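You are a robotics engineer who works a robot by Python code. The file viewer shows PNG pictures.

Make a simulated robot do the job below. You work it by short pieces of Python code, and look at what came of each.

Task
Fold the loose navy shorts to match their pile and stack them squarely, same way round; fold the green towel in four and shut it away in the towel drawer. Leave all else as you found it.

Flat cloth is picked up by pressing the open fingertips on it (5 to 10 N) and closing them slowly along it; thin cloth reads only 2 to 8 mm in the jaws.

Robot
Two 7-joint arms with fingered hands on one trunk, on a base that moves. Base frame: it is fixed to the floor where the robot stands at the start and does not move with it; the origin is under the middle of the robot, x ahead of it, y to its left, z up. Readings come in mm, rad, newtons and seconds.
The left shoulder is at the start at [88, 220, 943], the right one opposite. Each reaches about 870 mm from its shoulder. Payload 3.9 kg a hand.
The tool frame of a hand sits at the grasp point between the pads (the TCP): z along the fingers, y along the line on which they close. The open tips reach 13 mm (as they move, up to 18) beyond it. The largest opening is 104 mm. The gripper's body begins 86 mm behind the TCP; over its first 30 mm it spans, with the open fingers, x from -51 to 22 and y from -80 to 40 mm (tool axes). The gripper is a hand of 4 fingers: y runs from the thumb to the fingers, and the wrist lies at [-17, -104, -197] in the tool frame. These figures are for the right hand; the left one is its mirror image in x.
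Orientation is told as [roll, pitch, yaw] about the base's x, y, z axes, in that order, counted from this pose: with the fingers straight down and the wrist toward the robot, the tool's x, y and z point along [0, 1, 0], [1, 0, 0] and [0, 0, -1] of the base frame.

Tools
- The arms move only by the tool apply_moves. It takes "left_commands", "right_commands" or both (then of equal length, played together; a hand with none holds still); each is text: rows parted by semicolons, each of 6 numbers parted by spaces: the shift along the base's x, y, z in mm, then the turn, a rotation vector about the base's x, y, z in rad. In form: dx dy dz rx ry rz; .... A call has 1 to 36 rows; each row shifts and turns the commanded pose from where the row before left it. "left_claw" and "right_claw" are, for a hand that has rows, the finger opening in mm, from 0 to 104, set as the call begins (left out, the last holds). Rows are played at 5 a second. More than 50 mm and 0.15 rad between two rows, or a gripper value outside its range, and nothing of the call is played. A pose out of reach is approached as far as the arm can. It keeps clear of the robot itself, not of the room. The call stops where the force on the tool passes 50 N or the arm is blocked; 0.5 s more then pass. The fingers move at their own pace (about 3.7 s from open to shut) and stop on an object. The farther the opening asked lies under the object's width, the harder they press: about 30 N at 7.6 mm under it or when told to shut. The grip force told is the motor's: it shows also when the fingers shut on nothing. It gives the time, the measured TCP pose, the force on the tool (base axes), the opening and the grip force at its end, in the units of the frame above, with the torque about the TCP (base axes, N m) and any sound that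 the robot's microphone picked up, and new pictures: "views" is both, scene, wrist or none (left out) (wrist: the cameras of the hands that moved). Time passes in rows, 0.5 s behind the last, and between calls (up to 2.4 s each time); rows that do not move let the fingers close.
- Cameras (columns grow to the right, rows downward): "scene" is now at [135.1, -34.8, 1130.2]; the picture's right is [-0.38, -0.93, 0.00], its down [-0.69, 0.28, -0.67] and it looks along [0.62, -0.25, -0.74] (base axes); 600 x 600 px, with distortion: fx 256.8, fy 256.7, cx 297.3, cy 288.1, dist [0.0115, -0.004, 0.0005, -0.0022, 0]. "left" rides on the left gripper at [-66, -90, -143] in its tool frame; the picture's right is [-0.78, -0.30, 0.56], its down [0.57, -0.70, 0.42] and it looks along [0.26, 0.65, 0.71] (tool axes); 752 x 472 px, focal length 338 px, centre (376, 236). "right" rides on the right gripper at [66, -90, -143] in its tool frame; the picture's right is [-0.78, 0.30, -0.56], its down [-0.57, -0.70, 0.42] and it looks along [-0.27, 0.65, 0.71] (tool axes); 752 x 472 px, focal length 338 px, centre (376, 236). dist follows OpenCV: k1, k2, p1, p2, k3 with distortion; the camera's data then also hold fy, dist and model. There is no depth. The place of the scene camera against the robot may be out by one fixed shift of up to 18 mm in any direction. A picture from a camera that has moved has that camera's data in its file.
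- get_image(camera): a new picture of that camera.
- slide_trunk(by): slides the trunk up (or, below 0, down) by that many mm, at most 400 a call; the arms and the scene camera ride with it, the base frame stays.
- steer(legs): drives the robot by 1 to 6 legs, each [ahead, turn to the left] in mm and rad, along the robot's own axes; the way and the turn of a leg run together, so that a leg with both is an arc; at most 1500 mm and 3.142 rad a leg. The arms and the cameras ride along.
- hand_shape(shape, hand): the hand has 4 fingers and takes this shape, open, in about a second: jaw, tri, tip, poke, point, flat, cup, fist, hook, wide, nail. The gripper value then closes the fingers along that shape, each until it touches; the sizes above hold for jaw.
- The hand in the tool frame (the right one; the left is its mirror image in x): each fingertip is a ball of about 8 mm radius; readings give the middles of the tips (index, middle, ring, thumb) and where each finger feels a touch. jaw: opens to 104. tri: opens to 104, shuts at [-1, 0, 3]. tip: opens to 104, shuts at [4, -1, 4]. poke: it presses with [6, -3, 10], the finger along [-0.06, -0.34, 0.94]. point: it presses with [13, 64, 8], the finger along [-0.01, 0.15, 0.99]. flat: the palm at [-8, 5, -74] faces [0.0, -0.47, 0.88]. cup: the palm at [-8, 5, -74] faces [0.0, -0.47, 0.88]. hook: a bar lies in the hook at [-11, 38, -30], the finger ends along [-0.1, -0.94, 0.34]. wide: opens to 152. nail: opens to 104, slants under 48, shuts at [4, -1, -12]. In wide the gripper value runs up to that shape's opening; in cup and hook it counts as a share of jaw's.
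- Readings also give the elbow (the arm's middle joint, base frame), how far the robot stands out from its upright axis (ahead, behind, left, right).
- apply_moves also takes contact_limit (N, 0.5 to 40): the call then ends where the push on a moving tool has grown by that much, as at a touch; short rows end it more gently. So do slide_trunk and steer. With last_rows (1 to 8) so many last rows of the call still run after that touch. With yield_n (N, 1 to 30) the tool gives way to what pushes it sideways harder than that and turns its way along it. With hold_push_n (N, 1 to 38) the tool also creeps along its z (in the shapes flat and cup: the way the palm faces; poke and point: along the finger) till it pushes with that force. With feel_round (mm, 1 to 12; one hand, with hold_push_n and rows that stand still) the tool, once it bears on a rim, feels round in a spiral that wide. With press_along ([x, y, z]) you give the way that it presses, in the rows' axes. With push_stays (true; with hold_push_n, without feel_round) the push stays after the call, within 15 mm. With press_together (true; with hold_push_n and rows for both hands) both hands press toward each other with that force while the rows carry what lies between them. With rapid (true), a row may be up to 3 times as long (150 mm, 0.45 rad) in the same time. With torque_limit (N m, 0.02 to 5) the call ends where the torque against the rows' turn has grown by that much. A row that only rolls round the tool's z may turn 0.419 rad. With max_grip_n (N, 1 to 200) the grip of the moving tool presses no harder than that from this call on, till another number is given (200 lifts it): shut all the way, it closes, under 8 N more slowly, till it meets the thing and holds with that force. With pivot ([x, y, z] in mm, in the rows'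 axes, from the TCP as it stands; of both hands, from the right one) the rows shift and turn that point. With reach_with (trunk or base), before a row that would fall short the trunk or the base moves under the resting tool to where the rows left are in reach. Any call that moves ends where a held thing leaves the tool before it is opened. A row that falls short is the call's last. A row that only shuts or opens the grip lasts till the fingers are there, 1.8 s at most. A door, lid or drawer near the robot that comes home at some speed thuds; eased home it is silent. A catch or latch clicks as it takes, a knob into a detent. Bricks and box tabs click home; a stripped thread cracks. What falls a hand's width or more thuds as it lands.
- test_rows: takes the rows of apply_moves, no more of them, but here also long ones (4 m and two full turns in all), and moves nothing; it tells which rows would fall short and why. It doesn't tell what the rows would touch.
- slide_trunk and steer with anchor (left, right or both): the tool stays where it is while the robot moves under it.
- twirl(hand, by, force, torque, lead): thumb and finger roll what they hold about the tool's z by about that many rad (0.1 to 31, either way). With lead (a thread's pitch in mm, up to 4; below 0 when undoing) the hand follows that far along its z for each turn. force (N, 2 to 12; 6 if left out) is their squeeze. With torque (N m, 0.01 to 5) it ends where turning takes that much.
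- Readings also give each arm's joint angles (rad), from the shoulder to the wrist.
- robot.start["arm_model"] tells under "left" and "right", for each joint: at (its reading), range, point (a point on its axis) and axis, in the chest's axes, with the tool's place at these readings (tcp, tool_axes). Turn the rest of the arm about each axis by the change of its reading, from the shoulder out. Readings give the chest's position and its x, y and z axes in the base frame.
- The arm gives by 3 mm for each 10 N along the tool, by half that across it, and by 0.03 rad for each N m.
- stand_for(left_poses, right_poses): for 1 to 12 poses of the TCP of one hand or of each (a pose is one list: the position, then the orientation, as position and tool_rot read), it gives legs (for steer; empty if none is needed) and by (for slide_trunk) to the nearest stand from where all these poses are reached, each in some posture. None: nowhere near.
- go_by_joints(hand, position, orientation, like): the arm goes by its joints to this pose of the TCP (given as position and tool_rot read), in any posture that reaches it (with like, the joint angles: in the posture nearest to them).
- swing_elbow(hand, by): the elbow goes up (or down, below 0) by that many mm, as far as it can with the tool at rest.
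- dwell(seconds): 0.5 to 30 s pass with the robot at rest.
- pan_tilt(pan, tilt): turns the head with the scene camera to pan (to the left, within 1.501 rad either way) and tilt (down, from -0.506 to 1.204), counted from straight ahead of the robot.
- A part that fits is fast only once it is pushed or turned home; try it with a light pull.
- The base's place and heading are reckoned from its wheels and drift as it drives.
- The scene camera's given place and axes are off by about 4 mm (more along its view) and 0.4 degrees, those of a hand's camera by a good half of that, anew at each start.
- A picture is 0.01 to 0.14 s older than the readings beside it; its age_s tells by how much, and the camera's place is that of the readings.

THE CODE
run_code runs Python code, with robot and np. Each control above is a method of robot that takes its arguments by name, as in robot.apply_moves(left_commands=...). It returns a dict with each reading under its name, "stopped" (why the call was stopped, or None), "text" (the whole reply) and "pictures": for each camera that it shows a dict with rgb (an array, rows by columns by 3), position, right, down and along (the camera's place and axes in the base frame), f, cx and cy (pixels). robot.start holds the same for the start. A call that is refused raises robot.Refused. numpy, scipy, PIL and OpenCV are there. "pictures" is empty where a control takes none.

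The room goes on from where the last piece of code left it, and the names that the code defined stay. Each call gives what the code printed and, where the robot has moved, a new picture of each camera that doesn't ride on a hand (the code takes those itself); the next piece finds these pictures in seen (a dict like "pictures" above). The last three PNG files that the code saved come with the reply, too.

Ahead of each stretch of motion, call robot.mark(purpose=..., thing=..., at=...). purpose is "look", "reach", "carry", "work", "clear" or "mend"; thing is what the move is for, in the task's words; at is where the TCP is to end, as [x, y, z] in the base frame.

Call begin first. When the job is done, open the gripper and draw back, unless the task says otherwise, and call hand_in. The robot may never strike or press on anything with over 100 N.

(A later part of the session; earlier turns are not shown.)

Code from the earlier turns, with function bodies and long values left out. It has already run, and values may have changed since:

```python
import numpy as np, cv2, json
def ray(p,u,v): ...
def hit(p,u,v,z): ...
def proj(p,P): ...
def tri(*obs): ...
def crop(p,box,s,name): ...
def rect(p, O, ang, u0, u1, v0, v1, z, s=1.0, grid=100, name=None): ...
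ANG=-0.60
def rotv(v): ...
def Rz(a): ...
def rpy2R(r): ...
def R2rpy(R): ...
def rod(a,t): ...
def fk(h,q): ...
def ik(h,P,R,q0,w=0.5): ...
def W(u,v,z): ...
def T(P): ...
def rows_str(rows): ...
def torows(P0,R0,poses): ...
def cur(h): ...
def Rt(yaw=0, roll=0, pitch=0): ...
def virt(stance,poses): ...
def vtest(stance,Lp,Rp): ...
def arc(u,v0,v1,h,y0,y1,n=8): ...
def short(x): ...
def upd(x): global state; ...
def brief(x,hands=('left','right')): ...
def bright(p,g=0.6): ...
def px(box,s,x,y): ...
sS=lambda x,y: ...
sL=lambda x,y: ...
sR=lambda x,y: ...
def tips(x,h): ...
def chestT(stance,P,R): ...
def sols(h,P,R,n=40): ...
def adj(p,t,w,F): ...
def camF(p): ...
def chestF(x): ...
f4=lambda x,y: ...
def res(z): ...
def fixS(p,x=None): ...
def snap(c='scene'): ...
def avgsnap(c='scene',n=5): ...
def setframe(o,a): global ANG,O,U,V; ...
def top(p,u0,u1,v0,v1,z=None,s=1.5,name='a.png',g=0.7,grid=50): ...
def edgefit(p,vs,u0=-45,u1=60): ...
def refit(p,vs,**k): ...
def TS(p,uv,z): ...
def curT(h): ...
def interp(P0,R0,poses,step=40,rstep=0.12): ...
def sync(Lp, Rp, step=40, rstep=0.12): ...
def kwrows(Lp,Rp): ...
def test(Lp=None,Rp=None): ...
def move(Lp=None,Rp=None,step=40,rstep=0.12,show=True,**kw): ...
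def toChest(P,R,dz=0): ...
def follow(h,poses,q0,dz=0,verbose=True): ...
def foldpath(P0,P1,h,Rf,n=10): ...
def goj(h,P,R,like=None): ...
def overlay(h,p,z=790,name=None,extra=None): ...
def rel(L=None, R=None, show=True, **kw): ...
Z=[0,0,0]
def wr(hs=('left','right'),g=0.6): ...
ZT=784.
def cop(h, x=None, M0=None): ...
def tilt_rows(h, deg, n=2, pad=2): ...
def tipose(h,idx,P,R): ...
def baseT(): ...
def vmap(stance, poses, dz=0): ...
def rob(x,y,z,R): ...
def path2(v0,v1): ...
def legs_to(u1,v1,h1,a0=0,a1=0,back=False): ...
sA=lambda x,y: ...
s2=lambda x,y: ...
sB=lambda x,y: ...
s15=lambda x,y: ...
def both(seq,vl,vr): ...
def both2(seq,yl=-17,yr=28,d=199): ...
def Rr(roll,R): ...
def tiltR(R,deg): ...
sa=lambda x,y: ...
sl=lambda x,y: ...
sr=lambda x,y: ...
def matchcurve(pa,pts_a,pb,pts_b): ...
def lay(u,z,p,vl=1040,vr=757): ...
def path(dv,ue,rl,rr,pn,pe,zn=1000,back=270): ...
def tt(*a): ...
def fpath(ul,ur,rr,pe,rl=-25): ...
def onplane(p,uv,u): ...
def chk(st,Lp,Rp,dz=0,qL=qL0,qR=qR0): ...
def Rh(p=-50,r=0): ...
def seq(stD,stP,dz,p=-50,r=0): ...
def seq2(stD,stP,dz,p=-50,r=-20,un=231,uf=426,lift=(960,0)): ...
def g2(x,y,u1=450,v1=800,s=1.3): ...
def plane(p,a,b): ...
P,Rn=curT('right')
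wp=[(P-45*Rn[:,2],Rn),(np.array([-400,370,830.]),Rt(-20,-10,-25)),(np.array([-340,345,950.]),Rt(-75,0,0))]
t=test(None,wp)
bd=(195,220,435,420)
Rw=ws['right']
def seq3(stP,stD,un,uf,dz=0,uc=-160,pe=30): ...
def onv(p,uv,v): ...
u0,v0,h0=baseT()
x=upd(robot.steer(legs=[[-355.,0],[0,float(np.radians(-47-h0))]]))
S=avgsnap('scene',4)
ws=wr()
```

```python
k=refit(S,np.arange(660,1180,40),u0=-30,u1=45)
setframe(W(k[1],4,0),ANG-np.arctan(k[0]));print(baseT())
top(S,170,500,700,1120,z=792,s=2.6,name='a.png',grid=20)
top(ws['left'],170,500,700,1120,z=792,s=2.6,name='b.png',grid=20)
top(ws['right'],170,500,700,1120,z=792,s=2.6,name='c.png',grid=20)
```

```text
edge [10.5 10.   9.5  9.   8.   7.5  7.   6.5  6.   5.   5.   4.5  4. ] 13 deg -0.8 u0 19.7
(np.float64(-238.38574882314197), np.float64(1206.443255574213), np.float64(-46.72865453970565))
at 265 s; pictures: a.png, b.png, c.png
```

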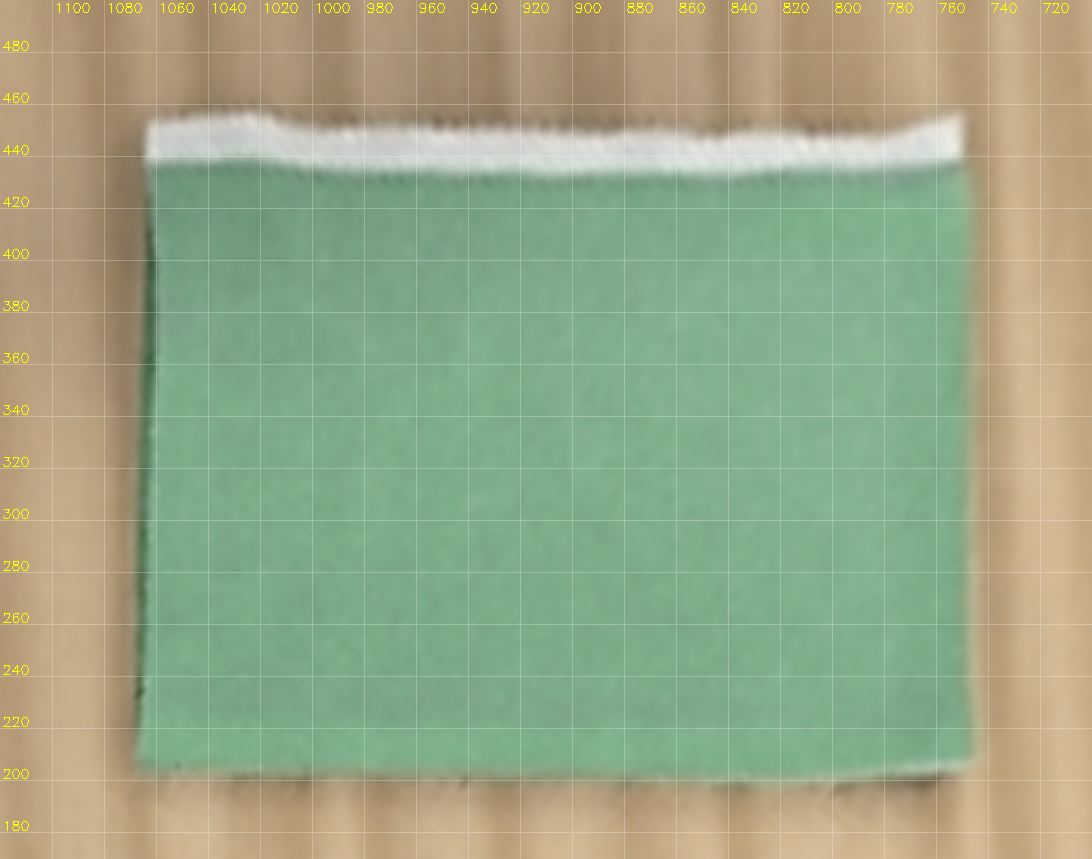

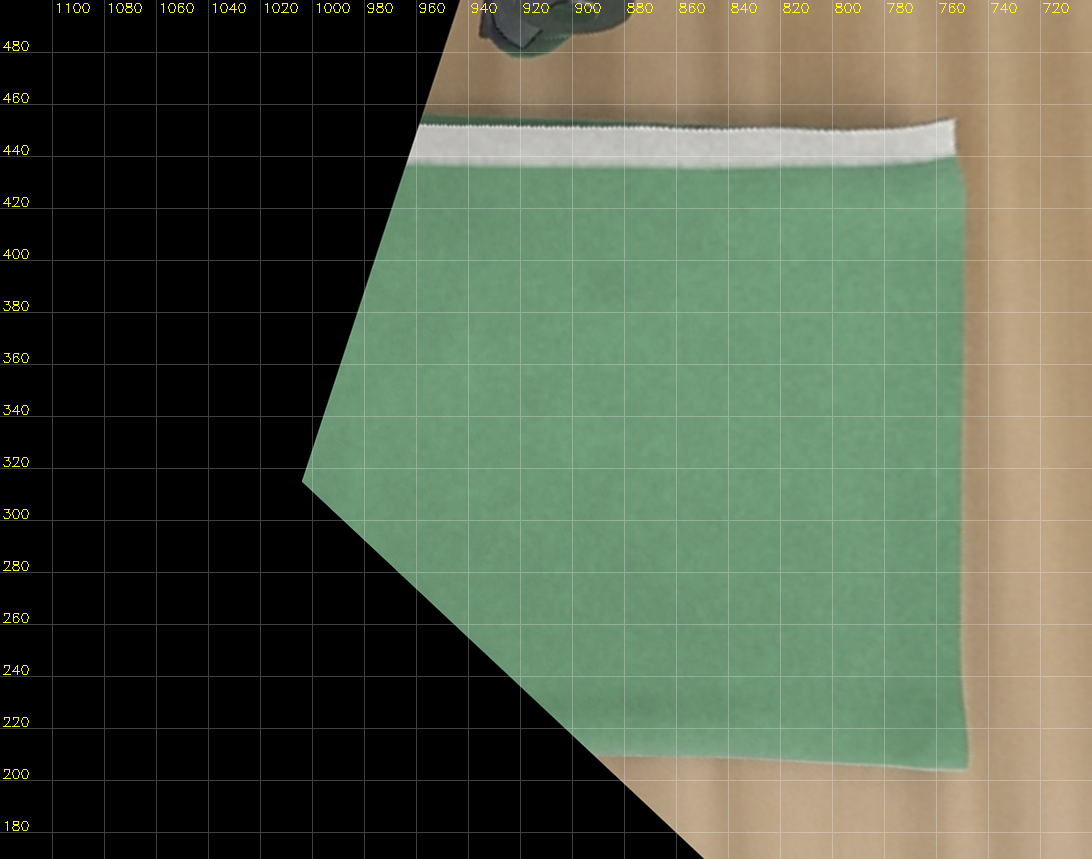

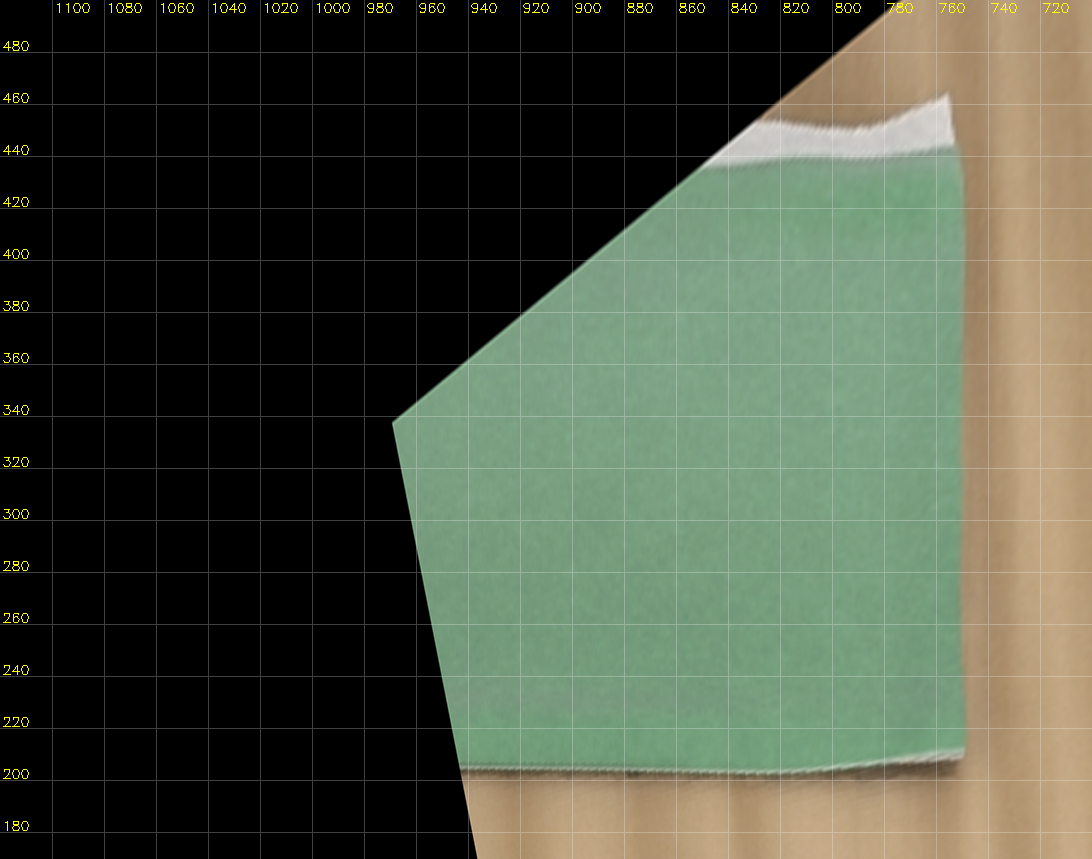

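```python
vm=910.5;un,uf=238,424
RR=Rt(-90)
L=[((uf,vm,915),RR),((uf,vm,860),RR),((uf,vm,810),RR)]
R=[((150,850,915),Rt(-65)),((un,vm,860),RR),((un,vm,810),RR)]
t=test(L+[((uf,vm,795),RR),((uf,vm,960),RR)],R+[((un,vm,795),RR),((un,vm,960),RR)])
if not short(t):
    robot.mark(purpose='reach',thing='green towel',at=W(uf,vm,800).tolist())
    x=move(L,R,step=32,rstep=0.13,left_claw=86,right_claw=86)
    x=rel([Z]*7,[Z]*7,hold_push_n=8)
    print('cop',cop('left'),cop('right'));print(x['left_fingertips'],x['right_fingertips'])
    ws=wr();S=avgsnap('scene',2)
```

```text
test: ok
t 270.0 stopped: None
left T [423.3 910.3 810.3] rpyT [ -0.2   0.  -90. ] F [-0.2 -0.3  0.3] w 86.8 g 0.0 q [0.651, 0.859, -0.651, 1.332, 1.34, -0.925, -0.473] elb [ 238.3 1299.7 1056. ]
right T [237.8 911.1 810.7] rpyT [  0.    0.3 -89.9] F [0.3 0.2 0.2] w 84.8 g 0.1 q [1.194, -0.063, -1.484, 1.121, 0.688, -1.714, 2.243] elb [ -96.   878.4 1076. ]
base [-238.4 1206.4] -46.6 chest z 1191.4
left joints allow a turn about the tool's z of : [0.698, -0.175]
right joints allow a turn about the tool's z of : [0.349, -1.92]
t 271.9 stopped: None
left T [423.7 910.2 797.6] rpyT [  0.   -0.4 -90. ] F [0.2 0.9 7.2] w 85.1 g 0.0 q [0.648, 0.834, -0.656, 1.293, 1.34, -0.902, -0.503] elb [ 235.7 1295.2 1051.1]
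right T [237.5 911.5 798.7] rpyT [  0.2  -0.3 -89.8] F [ 0.1 -0.1  7.5] w 86.9 g 0.1 q [1.178, -0.086, -1.504, 1.079, 0.67, -1.688, 2.246] elb [ -95.8  885.  1071.1]
base [-238.4 1206.4] -46.6 chest z 1191.5
left_mean force : [0.14, -0.12, 3.28]
right_mean force : [0.22, -0.05, 3.41]
left joints allow a turn about the tool's z of : [0.698, -0.175]
right joints allow a turn about the tool's z of : [0.175, -1.92]
cop [11.1  4.8] [-6.7 28.5]
[[-11.0, 50.0, 4.1], [11.3, 50.9, 3.7], [29.9, -7.2, -54.0], [0.6, -51.7, 3.0]] [[11.1, 50.8, 4.2], [-10.8, 50.7, 4.0], [-29.9, -7.1, -54.0], [-0.6, -52.3, 2.6]]
at 272 s; pictures: scene, l.png, r.png
```

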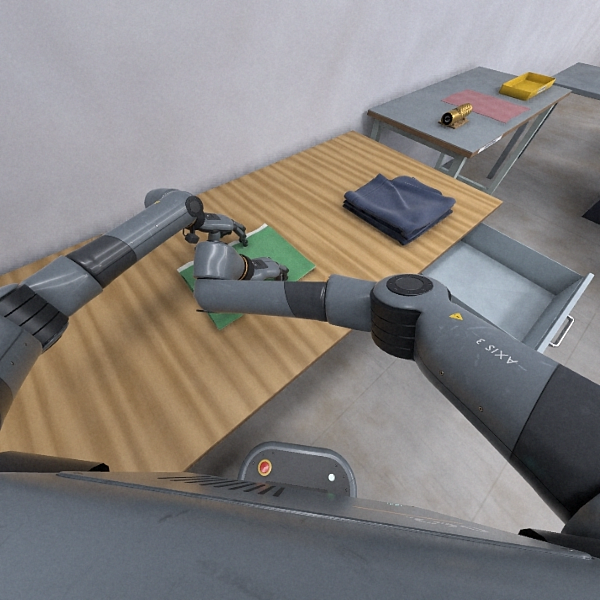

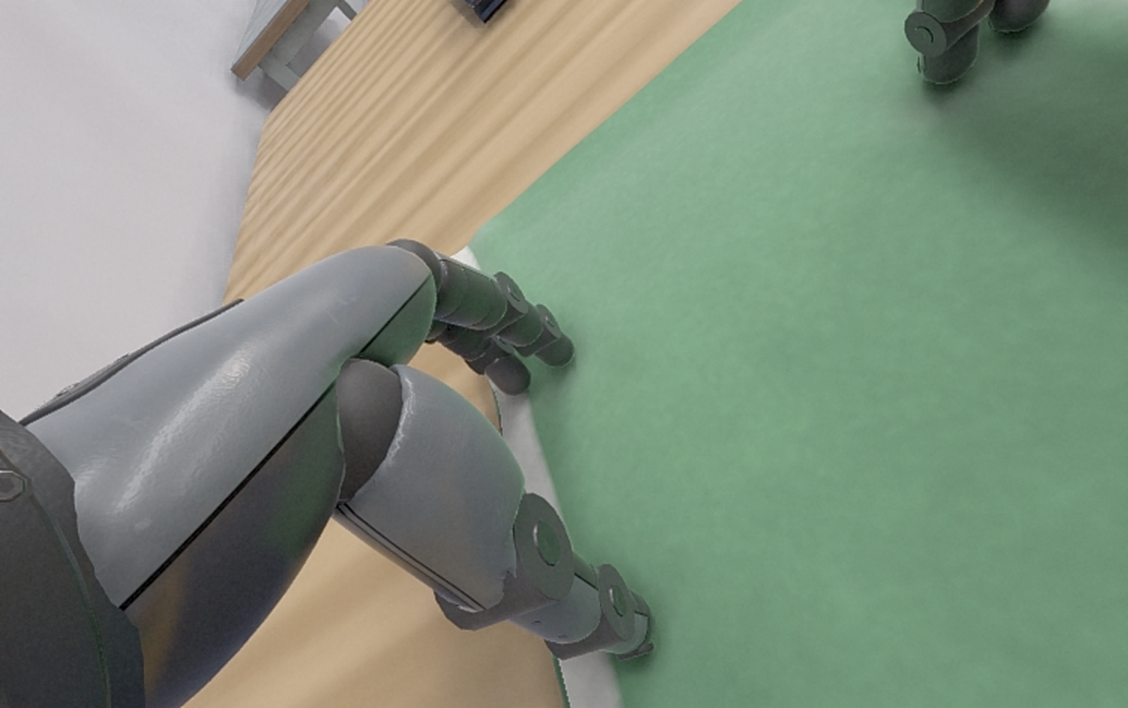

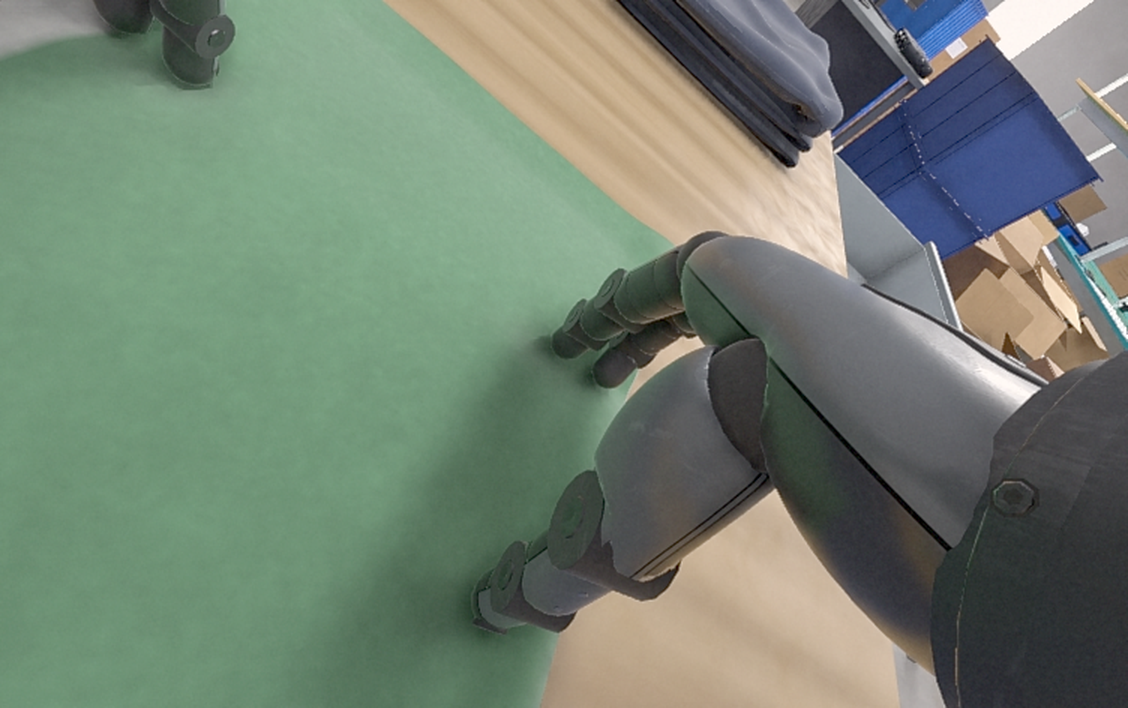

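```python
robot.mark(purpose='work',thing='green towel',at=W(uf,vm,798).tolist())
rr=tilt_rows('right',-1.0,2,2)
x=rel([Z]*4,rr,hold_push_n=8.5)
cl,cr=cop('left'),cop('right');print('cop',cl,cr)
if abs(cl[1])<14 and abs(cr[1])<14:
    x=rel([Z]*18,[Z]*18,hold_push_n=8.5,left_claw=0,right_claw=0)
    print(x['left_fingertips'],x['right_fingertips'])
ws=wr();S=avgsnap('scene',2)
```

```text
t 273.2 stopped: None
left T [423.8 910.  798. ] rpyT [  0.1  -0.6 -90. ] F [0.4 1.6 8. ] w 86.0 g 0.1 q [0.646, 0.836, -0.654, 1.295, 1.342, -0.901, -0.508] elb [ 235.7 1295.2 1051.1]
right T [237.5 911.2 798.4] rpyT [  0.4  -1.1 -89.8] F [-0.2 -0.1  9.1] w 86.5 g 0.0 q [1.178, -0.093, -1.511, 1.072, 0.661, -1.689, 2.251] elb [ -94.9  887.  1071. ]
base [-238.4 1206.4] -46.6 chest z 1191.4
left_mean force : [1.12, 1.18, 8.34]
right_mean force : [0.0, -0.47, 8.24]
left joints allow a turn about the tool's z of : [0.698, -0.349]
right joints allow a turn about the tool's z of : [0.175, -1.92]
cop [ 7.1 18.3] [-11.9 -10.6]
at 273 s; pictures: scene, l.png, r.png
```

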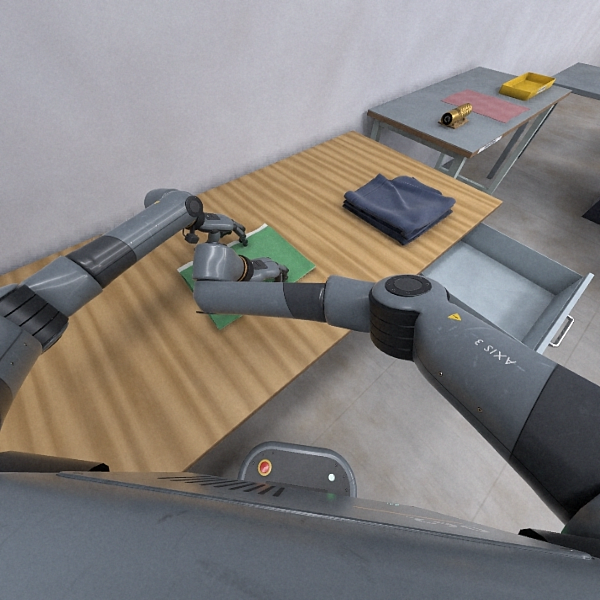

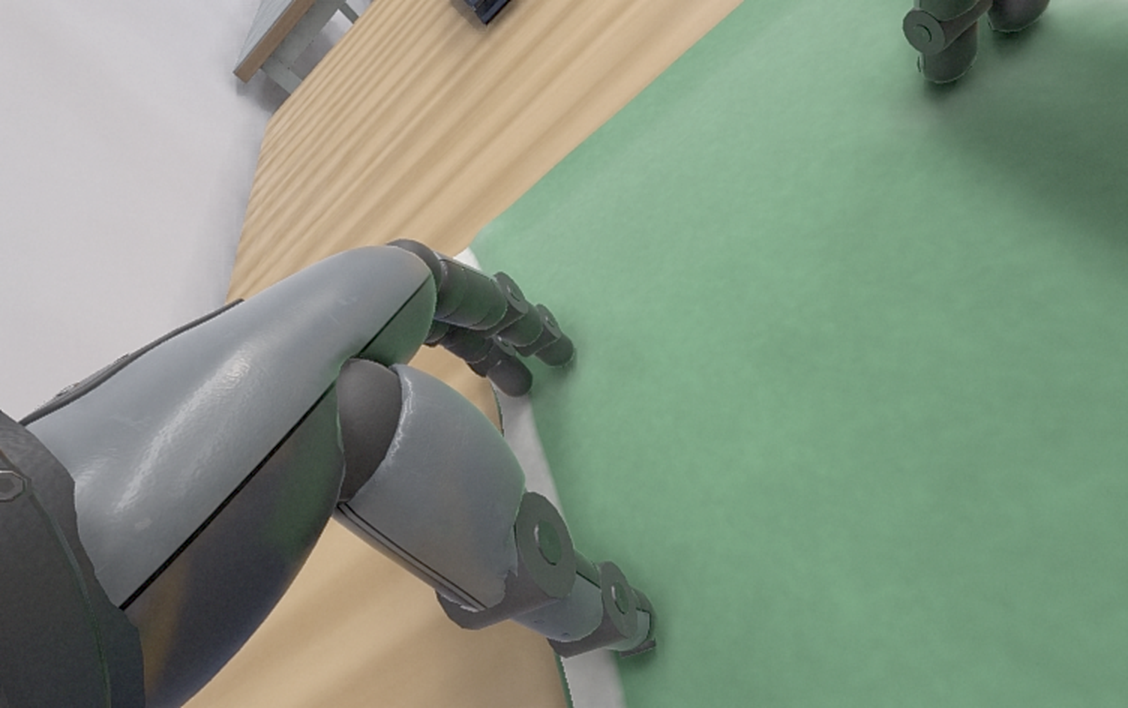

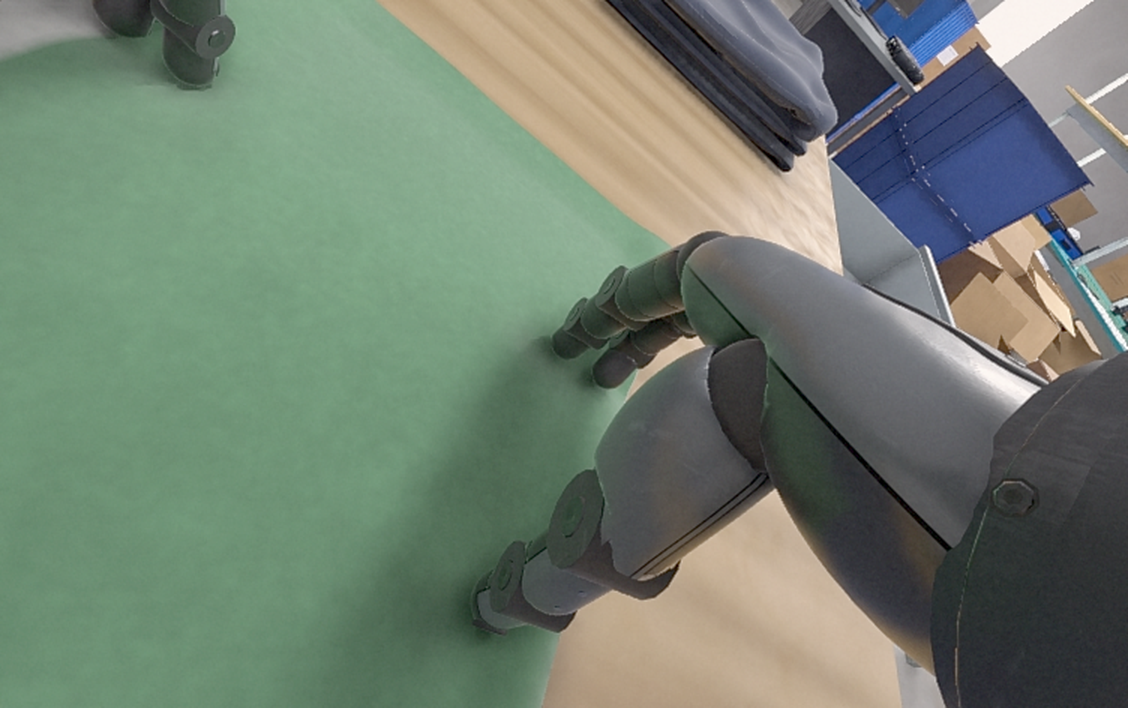

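```python
lr=tilt_rows('left',-0.35,1,17);rr=tilt_rows('right',0.2,1,17)
x=rel(lr,rr,hold_push_n=8.5,left_claw=0,right_claw=0)
print(x['left_fingertips'],x['right_fingertips'])
ws=wr();S=avgsnap('scene',2)
```

```text
t 277.3 stopped: None
left T [422.3 908.  798.7] rpyT [  0.3  -0.8 -90. ] F [-2.5 -1.9  9.4] w 5.0 g 4.4 q [0.642, 0.836, -0.654, 1.304, 1.337, -0.895, -0.501] elb [ 234.8 1295.6 1051. ]
right T [238.  909.4 799.7] rpyT [  0.4  -1.  -89.8] F [ 2.3 -1.9  8.1] w 13.6 g 0.1 q [1.18, -0.089, -1.508, 1.073, 0.661, -1.689, 2.244] elb [ -95.1  885.8 1071. ]
base [-238.4 1206.4] -46.7 chest z 1191.4
left_mean force : [-1.52, 0.12, 8.72]
right_mean force : [0.82, -0.94, 8.8]
left joints allow a turn about the tool's z of : [0.698, -0.175]
right joints allow a turn about the tool's z of : [0.175, -1.92]
[[-7.0, 4.3, 5.1], [10.4, 7.6, 5.6], [29.9, -7.2, -54.0], [1.1, -23.3, 4.0]] [[6.9, 9.7, 4.2], [-10.5, 6.1, 5.3], [-29.9, -7.1, -54.0], [0.3, -28.6, 2.8]]
at 278 s; pictures: scene, l.png, r.png
```

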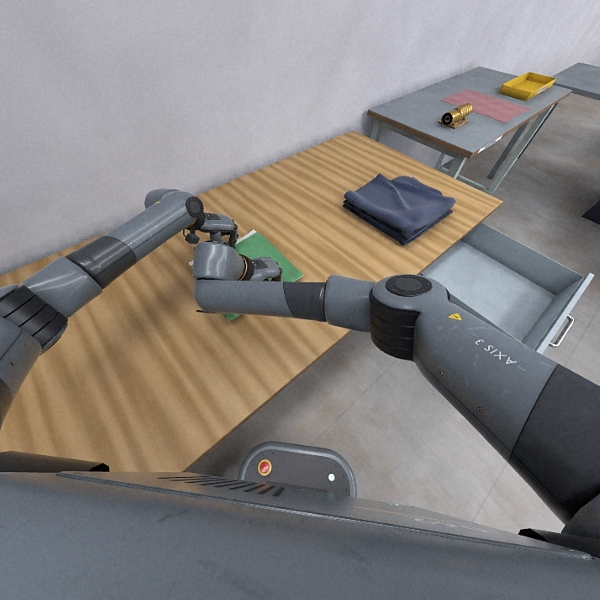

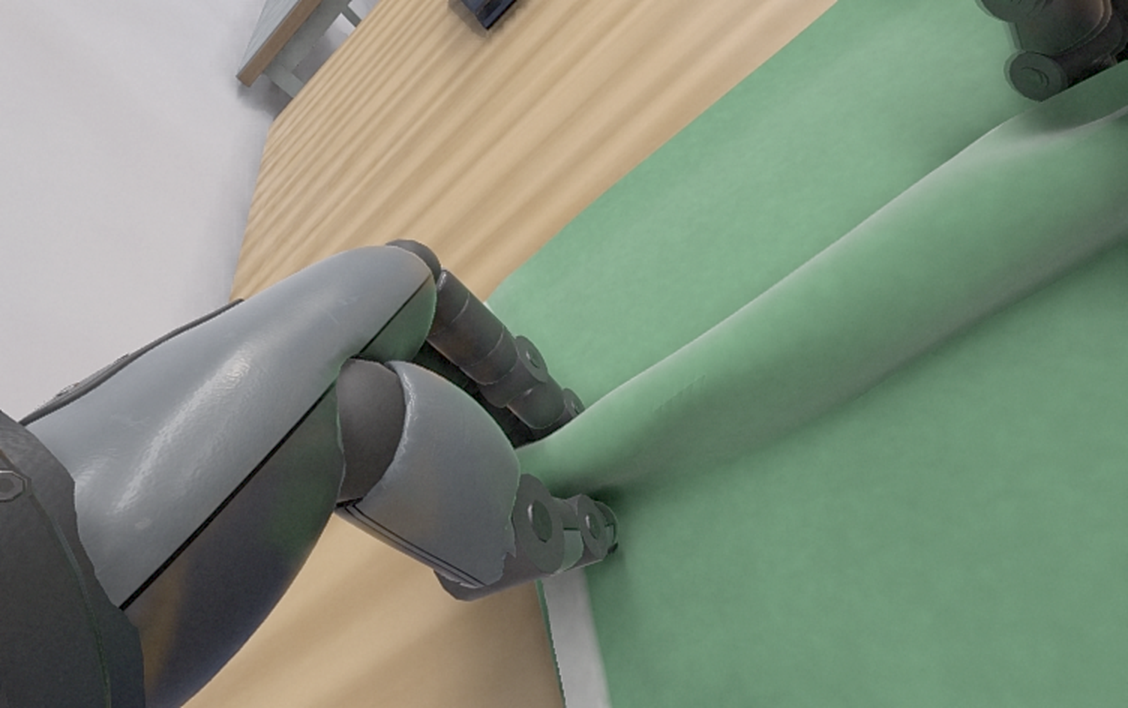

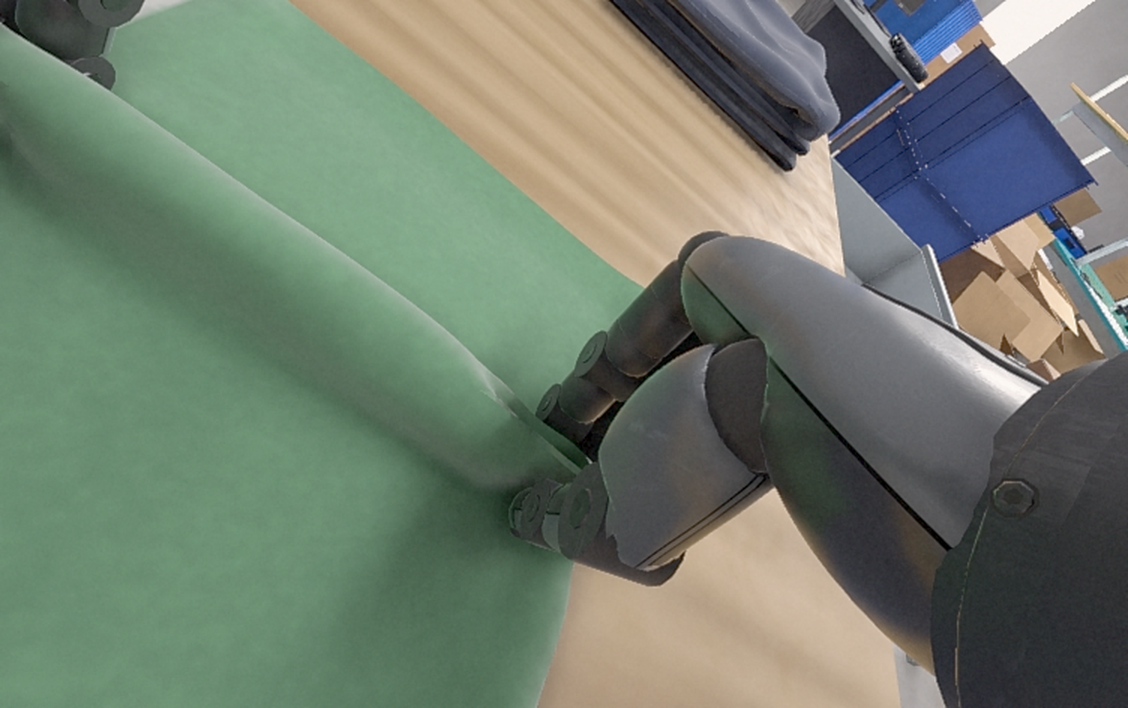

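```python
x=rel([Z]*6,[Z]*6,hold_push_n=6)
print(x['left_fingertips'],x['right_fingertips'])
ws=wr();S=avgsnap('scene',2)
```

```text
t 279.4 stopped: None
left T [422.  909.6 798.8] rpyT [  0.1  -0.5 -89.9] F [-2.7  0.7  6.2] w 0.0 g 30.4 q [0.642, 0.84, -0.654, 1.309, 1.335, -0.901, -0.494] elb [ 235.  1297.2 1050.9]
right T [238.1 910.9 799.7] rpyT [  0.1  -0.9 -89.8] F [ 1.7 -0.4  6.6] w 0.0 g 30.0 q [1.18, -0.093, -1.506, 1.07, 0.663, -1.693, 2.243] elb [ -95.   887.3 1071. ]
base [-238.4 1206.4] -46.6 chest z 1191.2
left_mean force : [-2.32, 2.5, 7.17]
right_mean force : [1.69, -1.78, 6.79]
left joints allow a turn about the tool's z of : [0.698, -0.349]
right joints allow a turn about the tool's z of : [0.175, -1.92]
[[-7.5, 3.7, 4.2], [10.7, 2.1, 3.6], [30.1, -5.4, -63.6], [1.0, -18.9, 2.7]] [[7.1, 2.2, 3.6], [-10.4, 1.8, 4.0], [-30.3, -3.9, -63.8], [-0.5, -23.7, 2.4]]
at 279 s; pictures: scene, l.png, r.png
```

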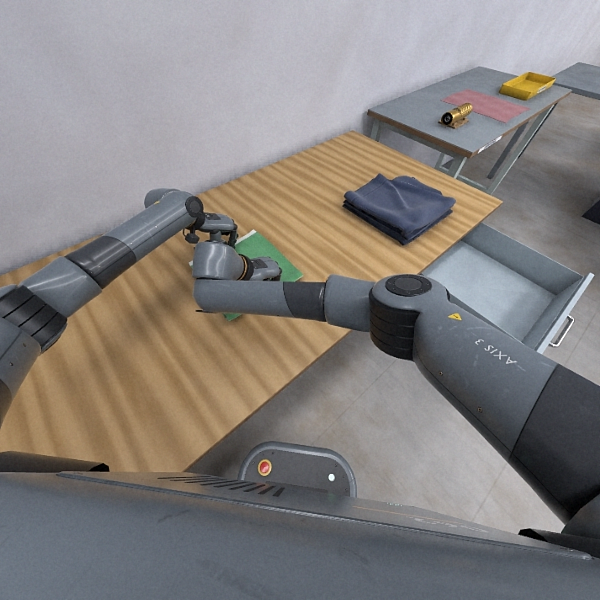

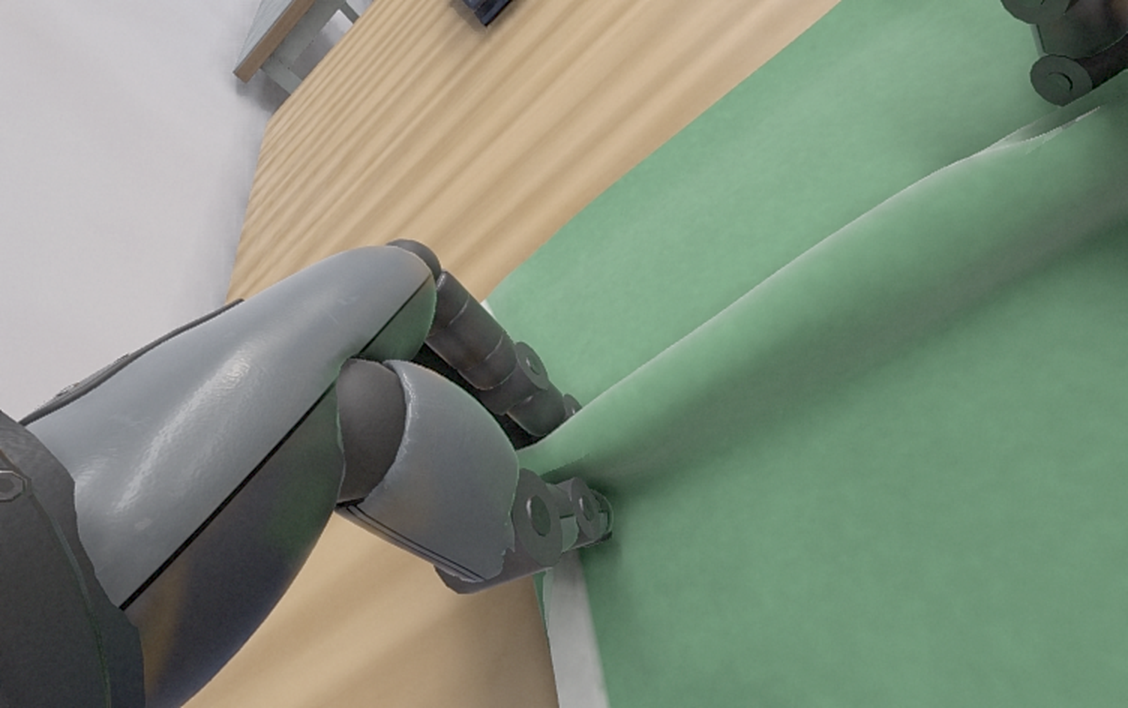

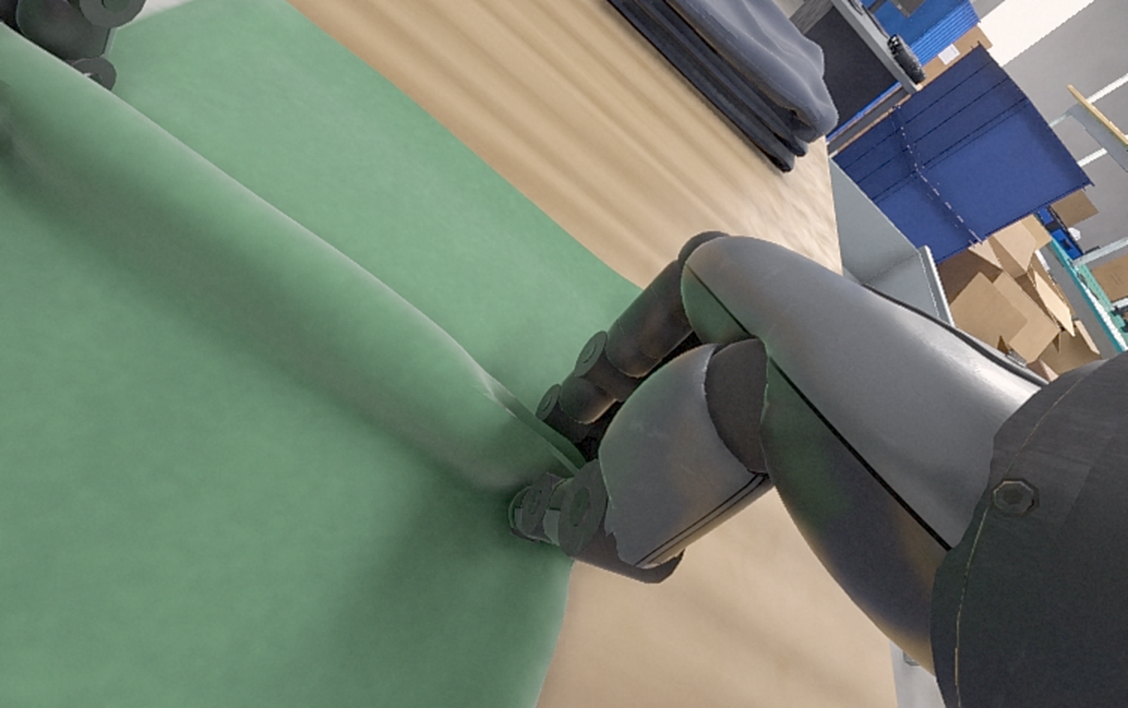

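```python
robot.mark(purpose='work',thing='green towel',at=W(uf,vm,965).tolist())
rows=[[0,0,6],[0,0,10],[0,0,14],[0,0,18],[0,0,20],[0,0,22],[0,0,22],[0,0,22],[0,0,20],[0,0,12]]
x=rel(rows,rows)
print(x['left_fingertips'],x['right_fingertips'])
ws=wr();S=avgsnap('scene',3)
crop(bright(S,0.8),(130,140,330,340),5,'b.png')
```

```text
t 281.9 stopped: None
left T [422.9 909.6 960.3] rpyT [  0.   -0.5 -90. ] F [-3.2 -0.2  0. ] w 0.0 g 29.6 q [0.754, 1.019, -0.538, 1.541, 1.41, -1.147, -0.307] elb [ 258.8 1315.6 1109.1]
right T [237.7 910.9 962.3] rpyT [  0.   -0.8 -89.8] F [ 2.8  0.1 -0.5] w 0.0 g 29.9 q [1.642, 0.133, -1.513, 1.421, 1.161, -1.799, 2.351] elb [ -79.1  841.  1211. ]
base [-238.4 1206.4] -46.6 chest z 1192.2
left joints allow a turn about the tool's z of : [1.047, -0.175]
right joints allow a turn about the tool's z of : [0.698, -3.491]
[[-7.5, 3.7, 4.2], [10.7, 2.1, 3.6], [30.1, -5.4, -63.6], [1.4, -18.1, 3.3]] [[7.1, 2.2, 3.6], [-10.4, 1.8, 4.0], [-30.3, -3.9, -63.8], [-0.5, -23.7, 2.4]]
at 283 s; pictures: scene, l.png, r.png, b.png
```

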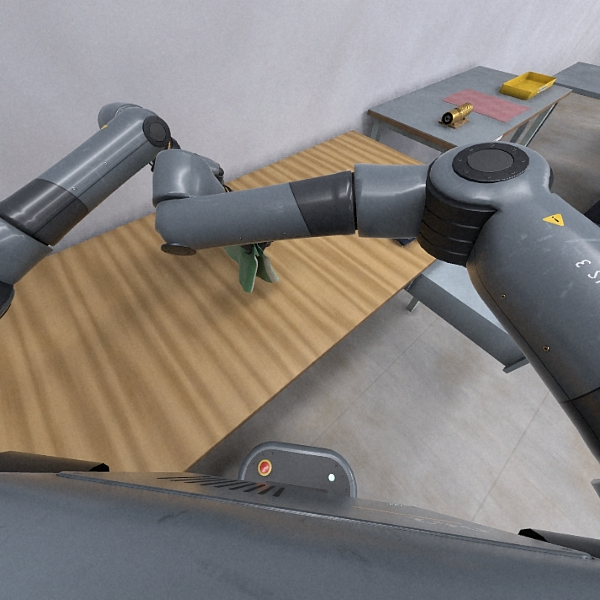

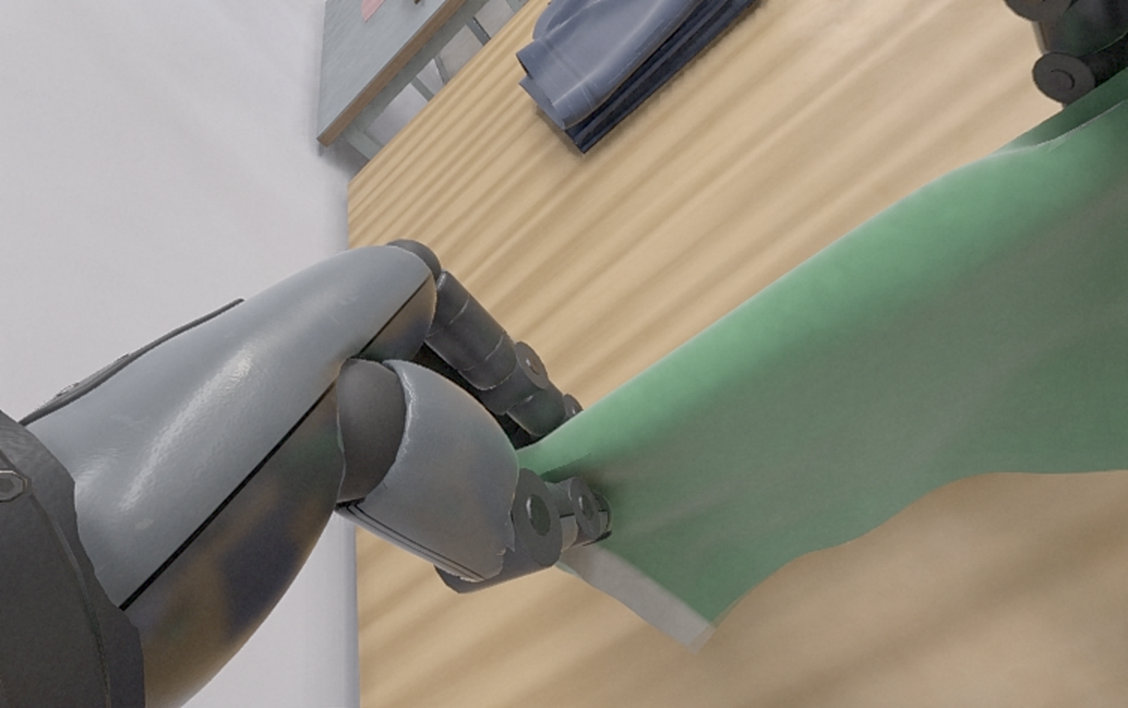

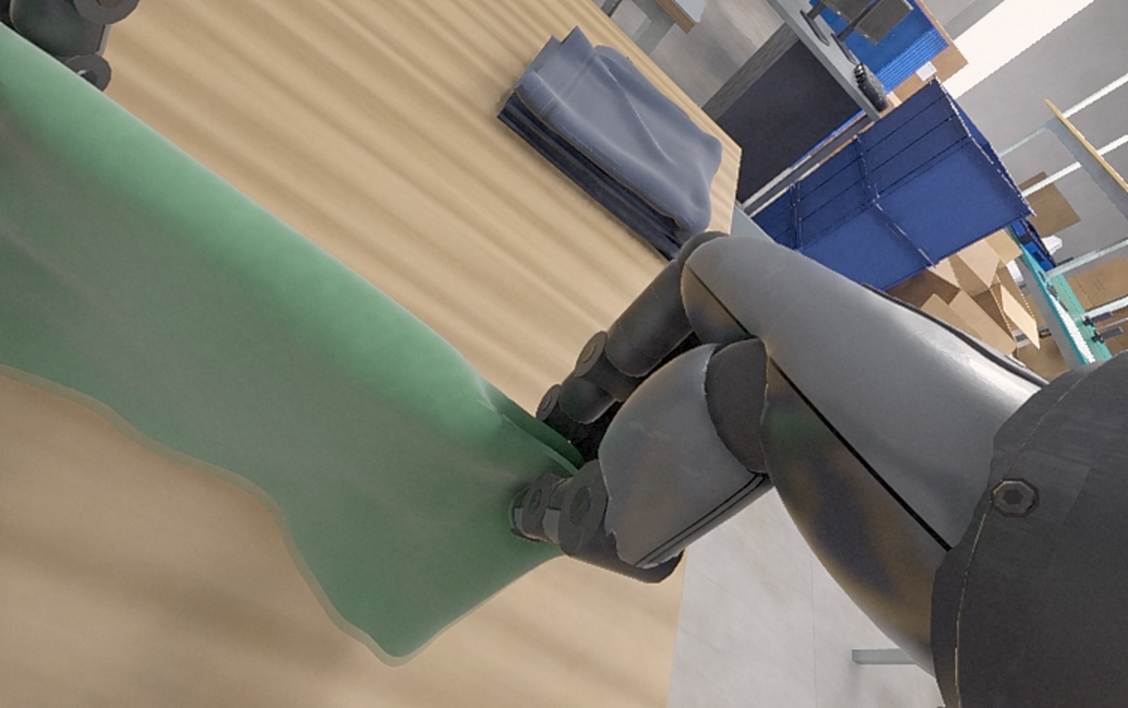

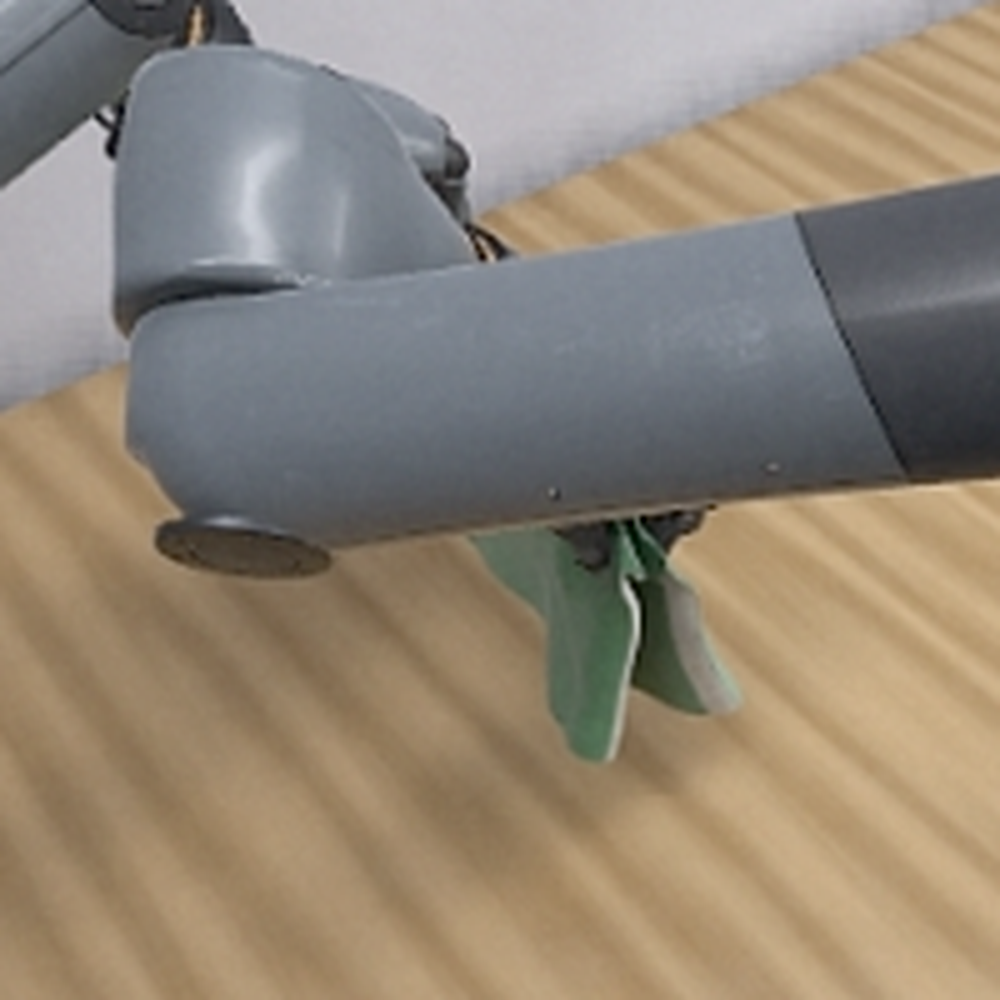

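```python
bb=(130,140,330,340)
print('A near corner',tt((S,*px(bb,5,603,760)),(ws['right'],*s15(395,662))))
for u in (195,205,215): print(u,'B near',onplane(S,px(bb,5,740,703),u),'A near',onplane(S,px(bb,5,605,760),u),'B mid',onplane(S,px(bb,5,695,595),u),'A mid',onplane(S,px(bb,5,638,610),u))
for u in (445,452): print('A far corner',onplane(ws['left'],s15(697,652),u))
print('A mid edge',tt((ws['left'],*s15(985,474)),(ws['right'],*s15(110,415))))
for z in (835,845): print([TS(ws['left'],s15(*q),z).round(0) for q in [(715,628),(800,555),(870,530),(985,474),(1120,470)]],[TS(ws['right'],s15(*q),z).round(0) for q in [(5,374),(110,415),(200,465),(270,500),(330,615),(395,662)]])
```

```text
A near corner (array([220.7, 964.4, 838.2]), [np.float64(7.073499364605085), np.float64(7.073499364605391)])
195 B near [195.  889.5 854.2] A near [195.  966.7 875.2] B mid [195.  907.4 947.2] A mid [195.  935.9 957.9]
205 B near [205.  883.  838.7] A near [205.  962.5 860.3] B mid [205.  901.5 934.4] A mid [205.  930.8 945.5]
215 B near [215.  876.6 823.1] A near [215.  958.4 845.3] B mid [215.  895.5 921.7] A mid [215.  925.7 933.1]
A far corner [445.  964.1 858.5]
A far corner [452.  961.1 839. ]
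A mid edge (array([335.6, 978. , 993.4]), [np.float64(1.8866121531738285), np.float64(1.886612153173388)])
[array([440., 955., 835.]), array([388., 944., 835.]), array([356., 948., 835.]), array([305., 949., 835.]), array([271., 968., 835.])] [array([418., 941., 835.]), array([381., 936., 835.]), array([341., 937., 835.]), array([309., 936., 835.]), array([258., 966., 835.]), array([221., 971., 835.])]
[array([437., 957., 845.]), array([387., 946., 845.]), array([356., 950., 845.]), array([307., 951., 845.]), array([274., 969., 845.])] [array([414., 944., 845.]), array([378., 939., 845.]), array([340., 939., 845.]), array([308., 939., 845.]), array([260., 967., 845.]), array([224., 972., 845.])]
at 283 s; pictures: none, as the robot has not moved
```

```python
DD=np.linalg.norm((curT('left')[0]-curT('right')[0])[:2]);print(DD)
def pair(c,yaw,pitch,d=None,toe=0,dzl=0):
    d=DD if d is None else d
    e=Rz(np.radians(yaw))@np.array([0,1,0.])
    Rm=lambda t:Rz(np.radians(yaw))@Rt(t,0,pitch)
    return (np.array(c,float)+e*d/2+[0,0,dzl],Rm(-toe)),(np.array(c,float)-e*d/2,Rm(toe))
def LR(ps): return [p[0] for p in ps],[p[1] for p in ps]
print(pair([330,910,961],-90,0))
stD=(-200,830,-89)
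hd=baseT()[2]
a=[pair([225,915,965],-82,45)]
def vp(ps,st,dz=0):
    L,R=LR(ps);return vmap(st,L,dz),vmap(st,R,dz)
dr=[pair([-160,400,960],-90,45),pair([-160,390,775],-90,45),pair([-160,300,735],-90,45),pair([-160,240,675],-90,45)]
for st in [(-200,830,-89),(-200,800,-89),(-180,800,-89)]:
    L,R=LR(a);L2,R2=vp(dr,st);print(st);test(L+L2,R+R2)
```

```text
185.2285345188478
((array([422.6, 910. , 961. ]), array([[ 1.,  0.,  0.],
       [ 0., -1.,  0.],
       [ 0.,  0., -1.]])), (array([237.4, 910. , 961. ]), array([[ 1.,  0.,  0.],
       [ 0., -1.,  0.],
       [ 0.,  0., -1.]])))
(-200, 830, -89)
test: {'left': 'row 5 (row 5: the arm is stretched; short by 8.0 mm and 0.0 rad; the last pose is in reach with the trunk moved by -300.0 mm; with reach_with the robot looks for a place from which the rows are in reach)', 'right': 'row 5 (row 5: the arm is stretched; short by 15.0 mm and 0.0 rad; the last pose is in reach with the trunk moved by -50.0 mm; with reach_with the robot looks for a place from which the rows are in reach)'}
(-200, 800, -89)
test: ok
(-180, 800, -89)
test: ok
at 285 s; pictures: scene
```

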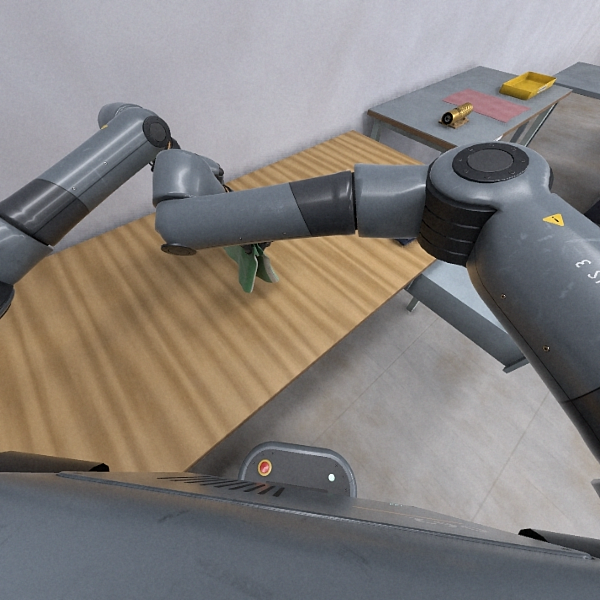

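```python
robot.mark(purpose='carry',thing='green towel',at=W(-67,240,675).tolist())
L,R=LR([pair([225,915,965],-82,45)])
x=move(L,R,step=22,rstep=0.09)
ws=wr();S=avgsnap('scene',3)
bb=(130,170,330,370);crop(bright(S,0.8),bb,5,'b.png')
```

```text
t 287.7 stopped: None
left T [317.2 929.  966.4] rpyT [ -0.3  45.1 -82.2] F [-2.2  0.7 -1.2] w 0.0 g 30.7 q [1.138, 0.801, -0.934, 1.426, 1.363, -1.831, 0.161] elb [ 258.6 1206.5 1147. ]
right T [134.3 902.4 964.8] rpyT [ -0.  45. -82.] F [ 2.3 -0.4 -1. ] w 0.0 g 29.9 q [1.332, 0.67, -1.192, 1.815, 1.597, -1.546, 2.009] elb [-209.9  725.8 1176. ]
base [-238.4 1206.4] -46.6 chest z 1191.3
left joints allow a turn about the tool's z of : [0.873, -0.175]
right joints allow a turn about the tool's z of : [0.873, -3.316]
at 289 s; pictures: scene, l.png, r.png, b.png
```

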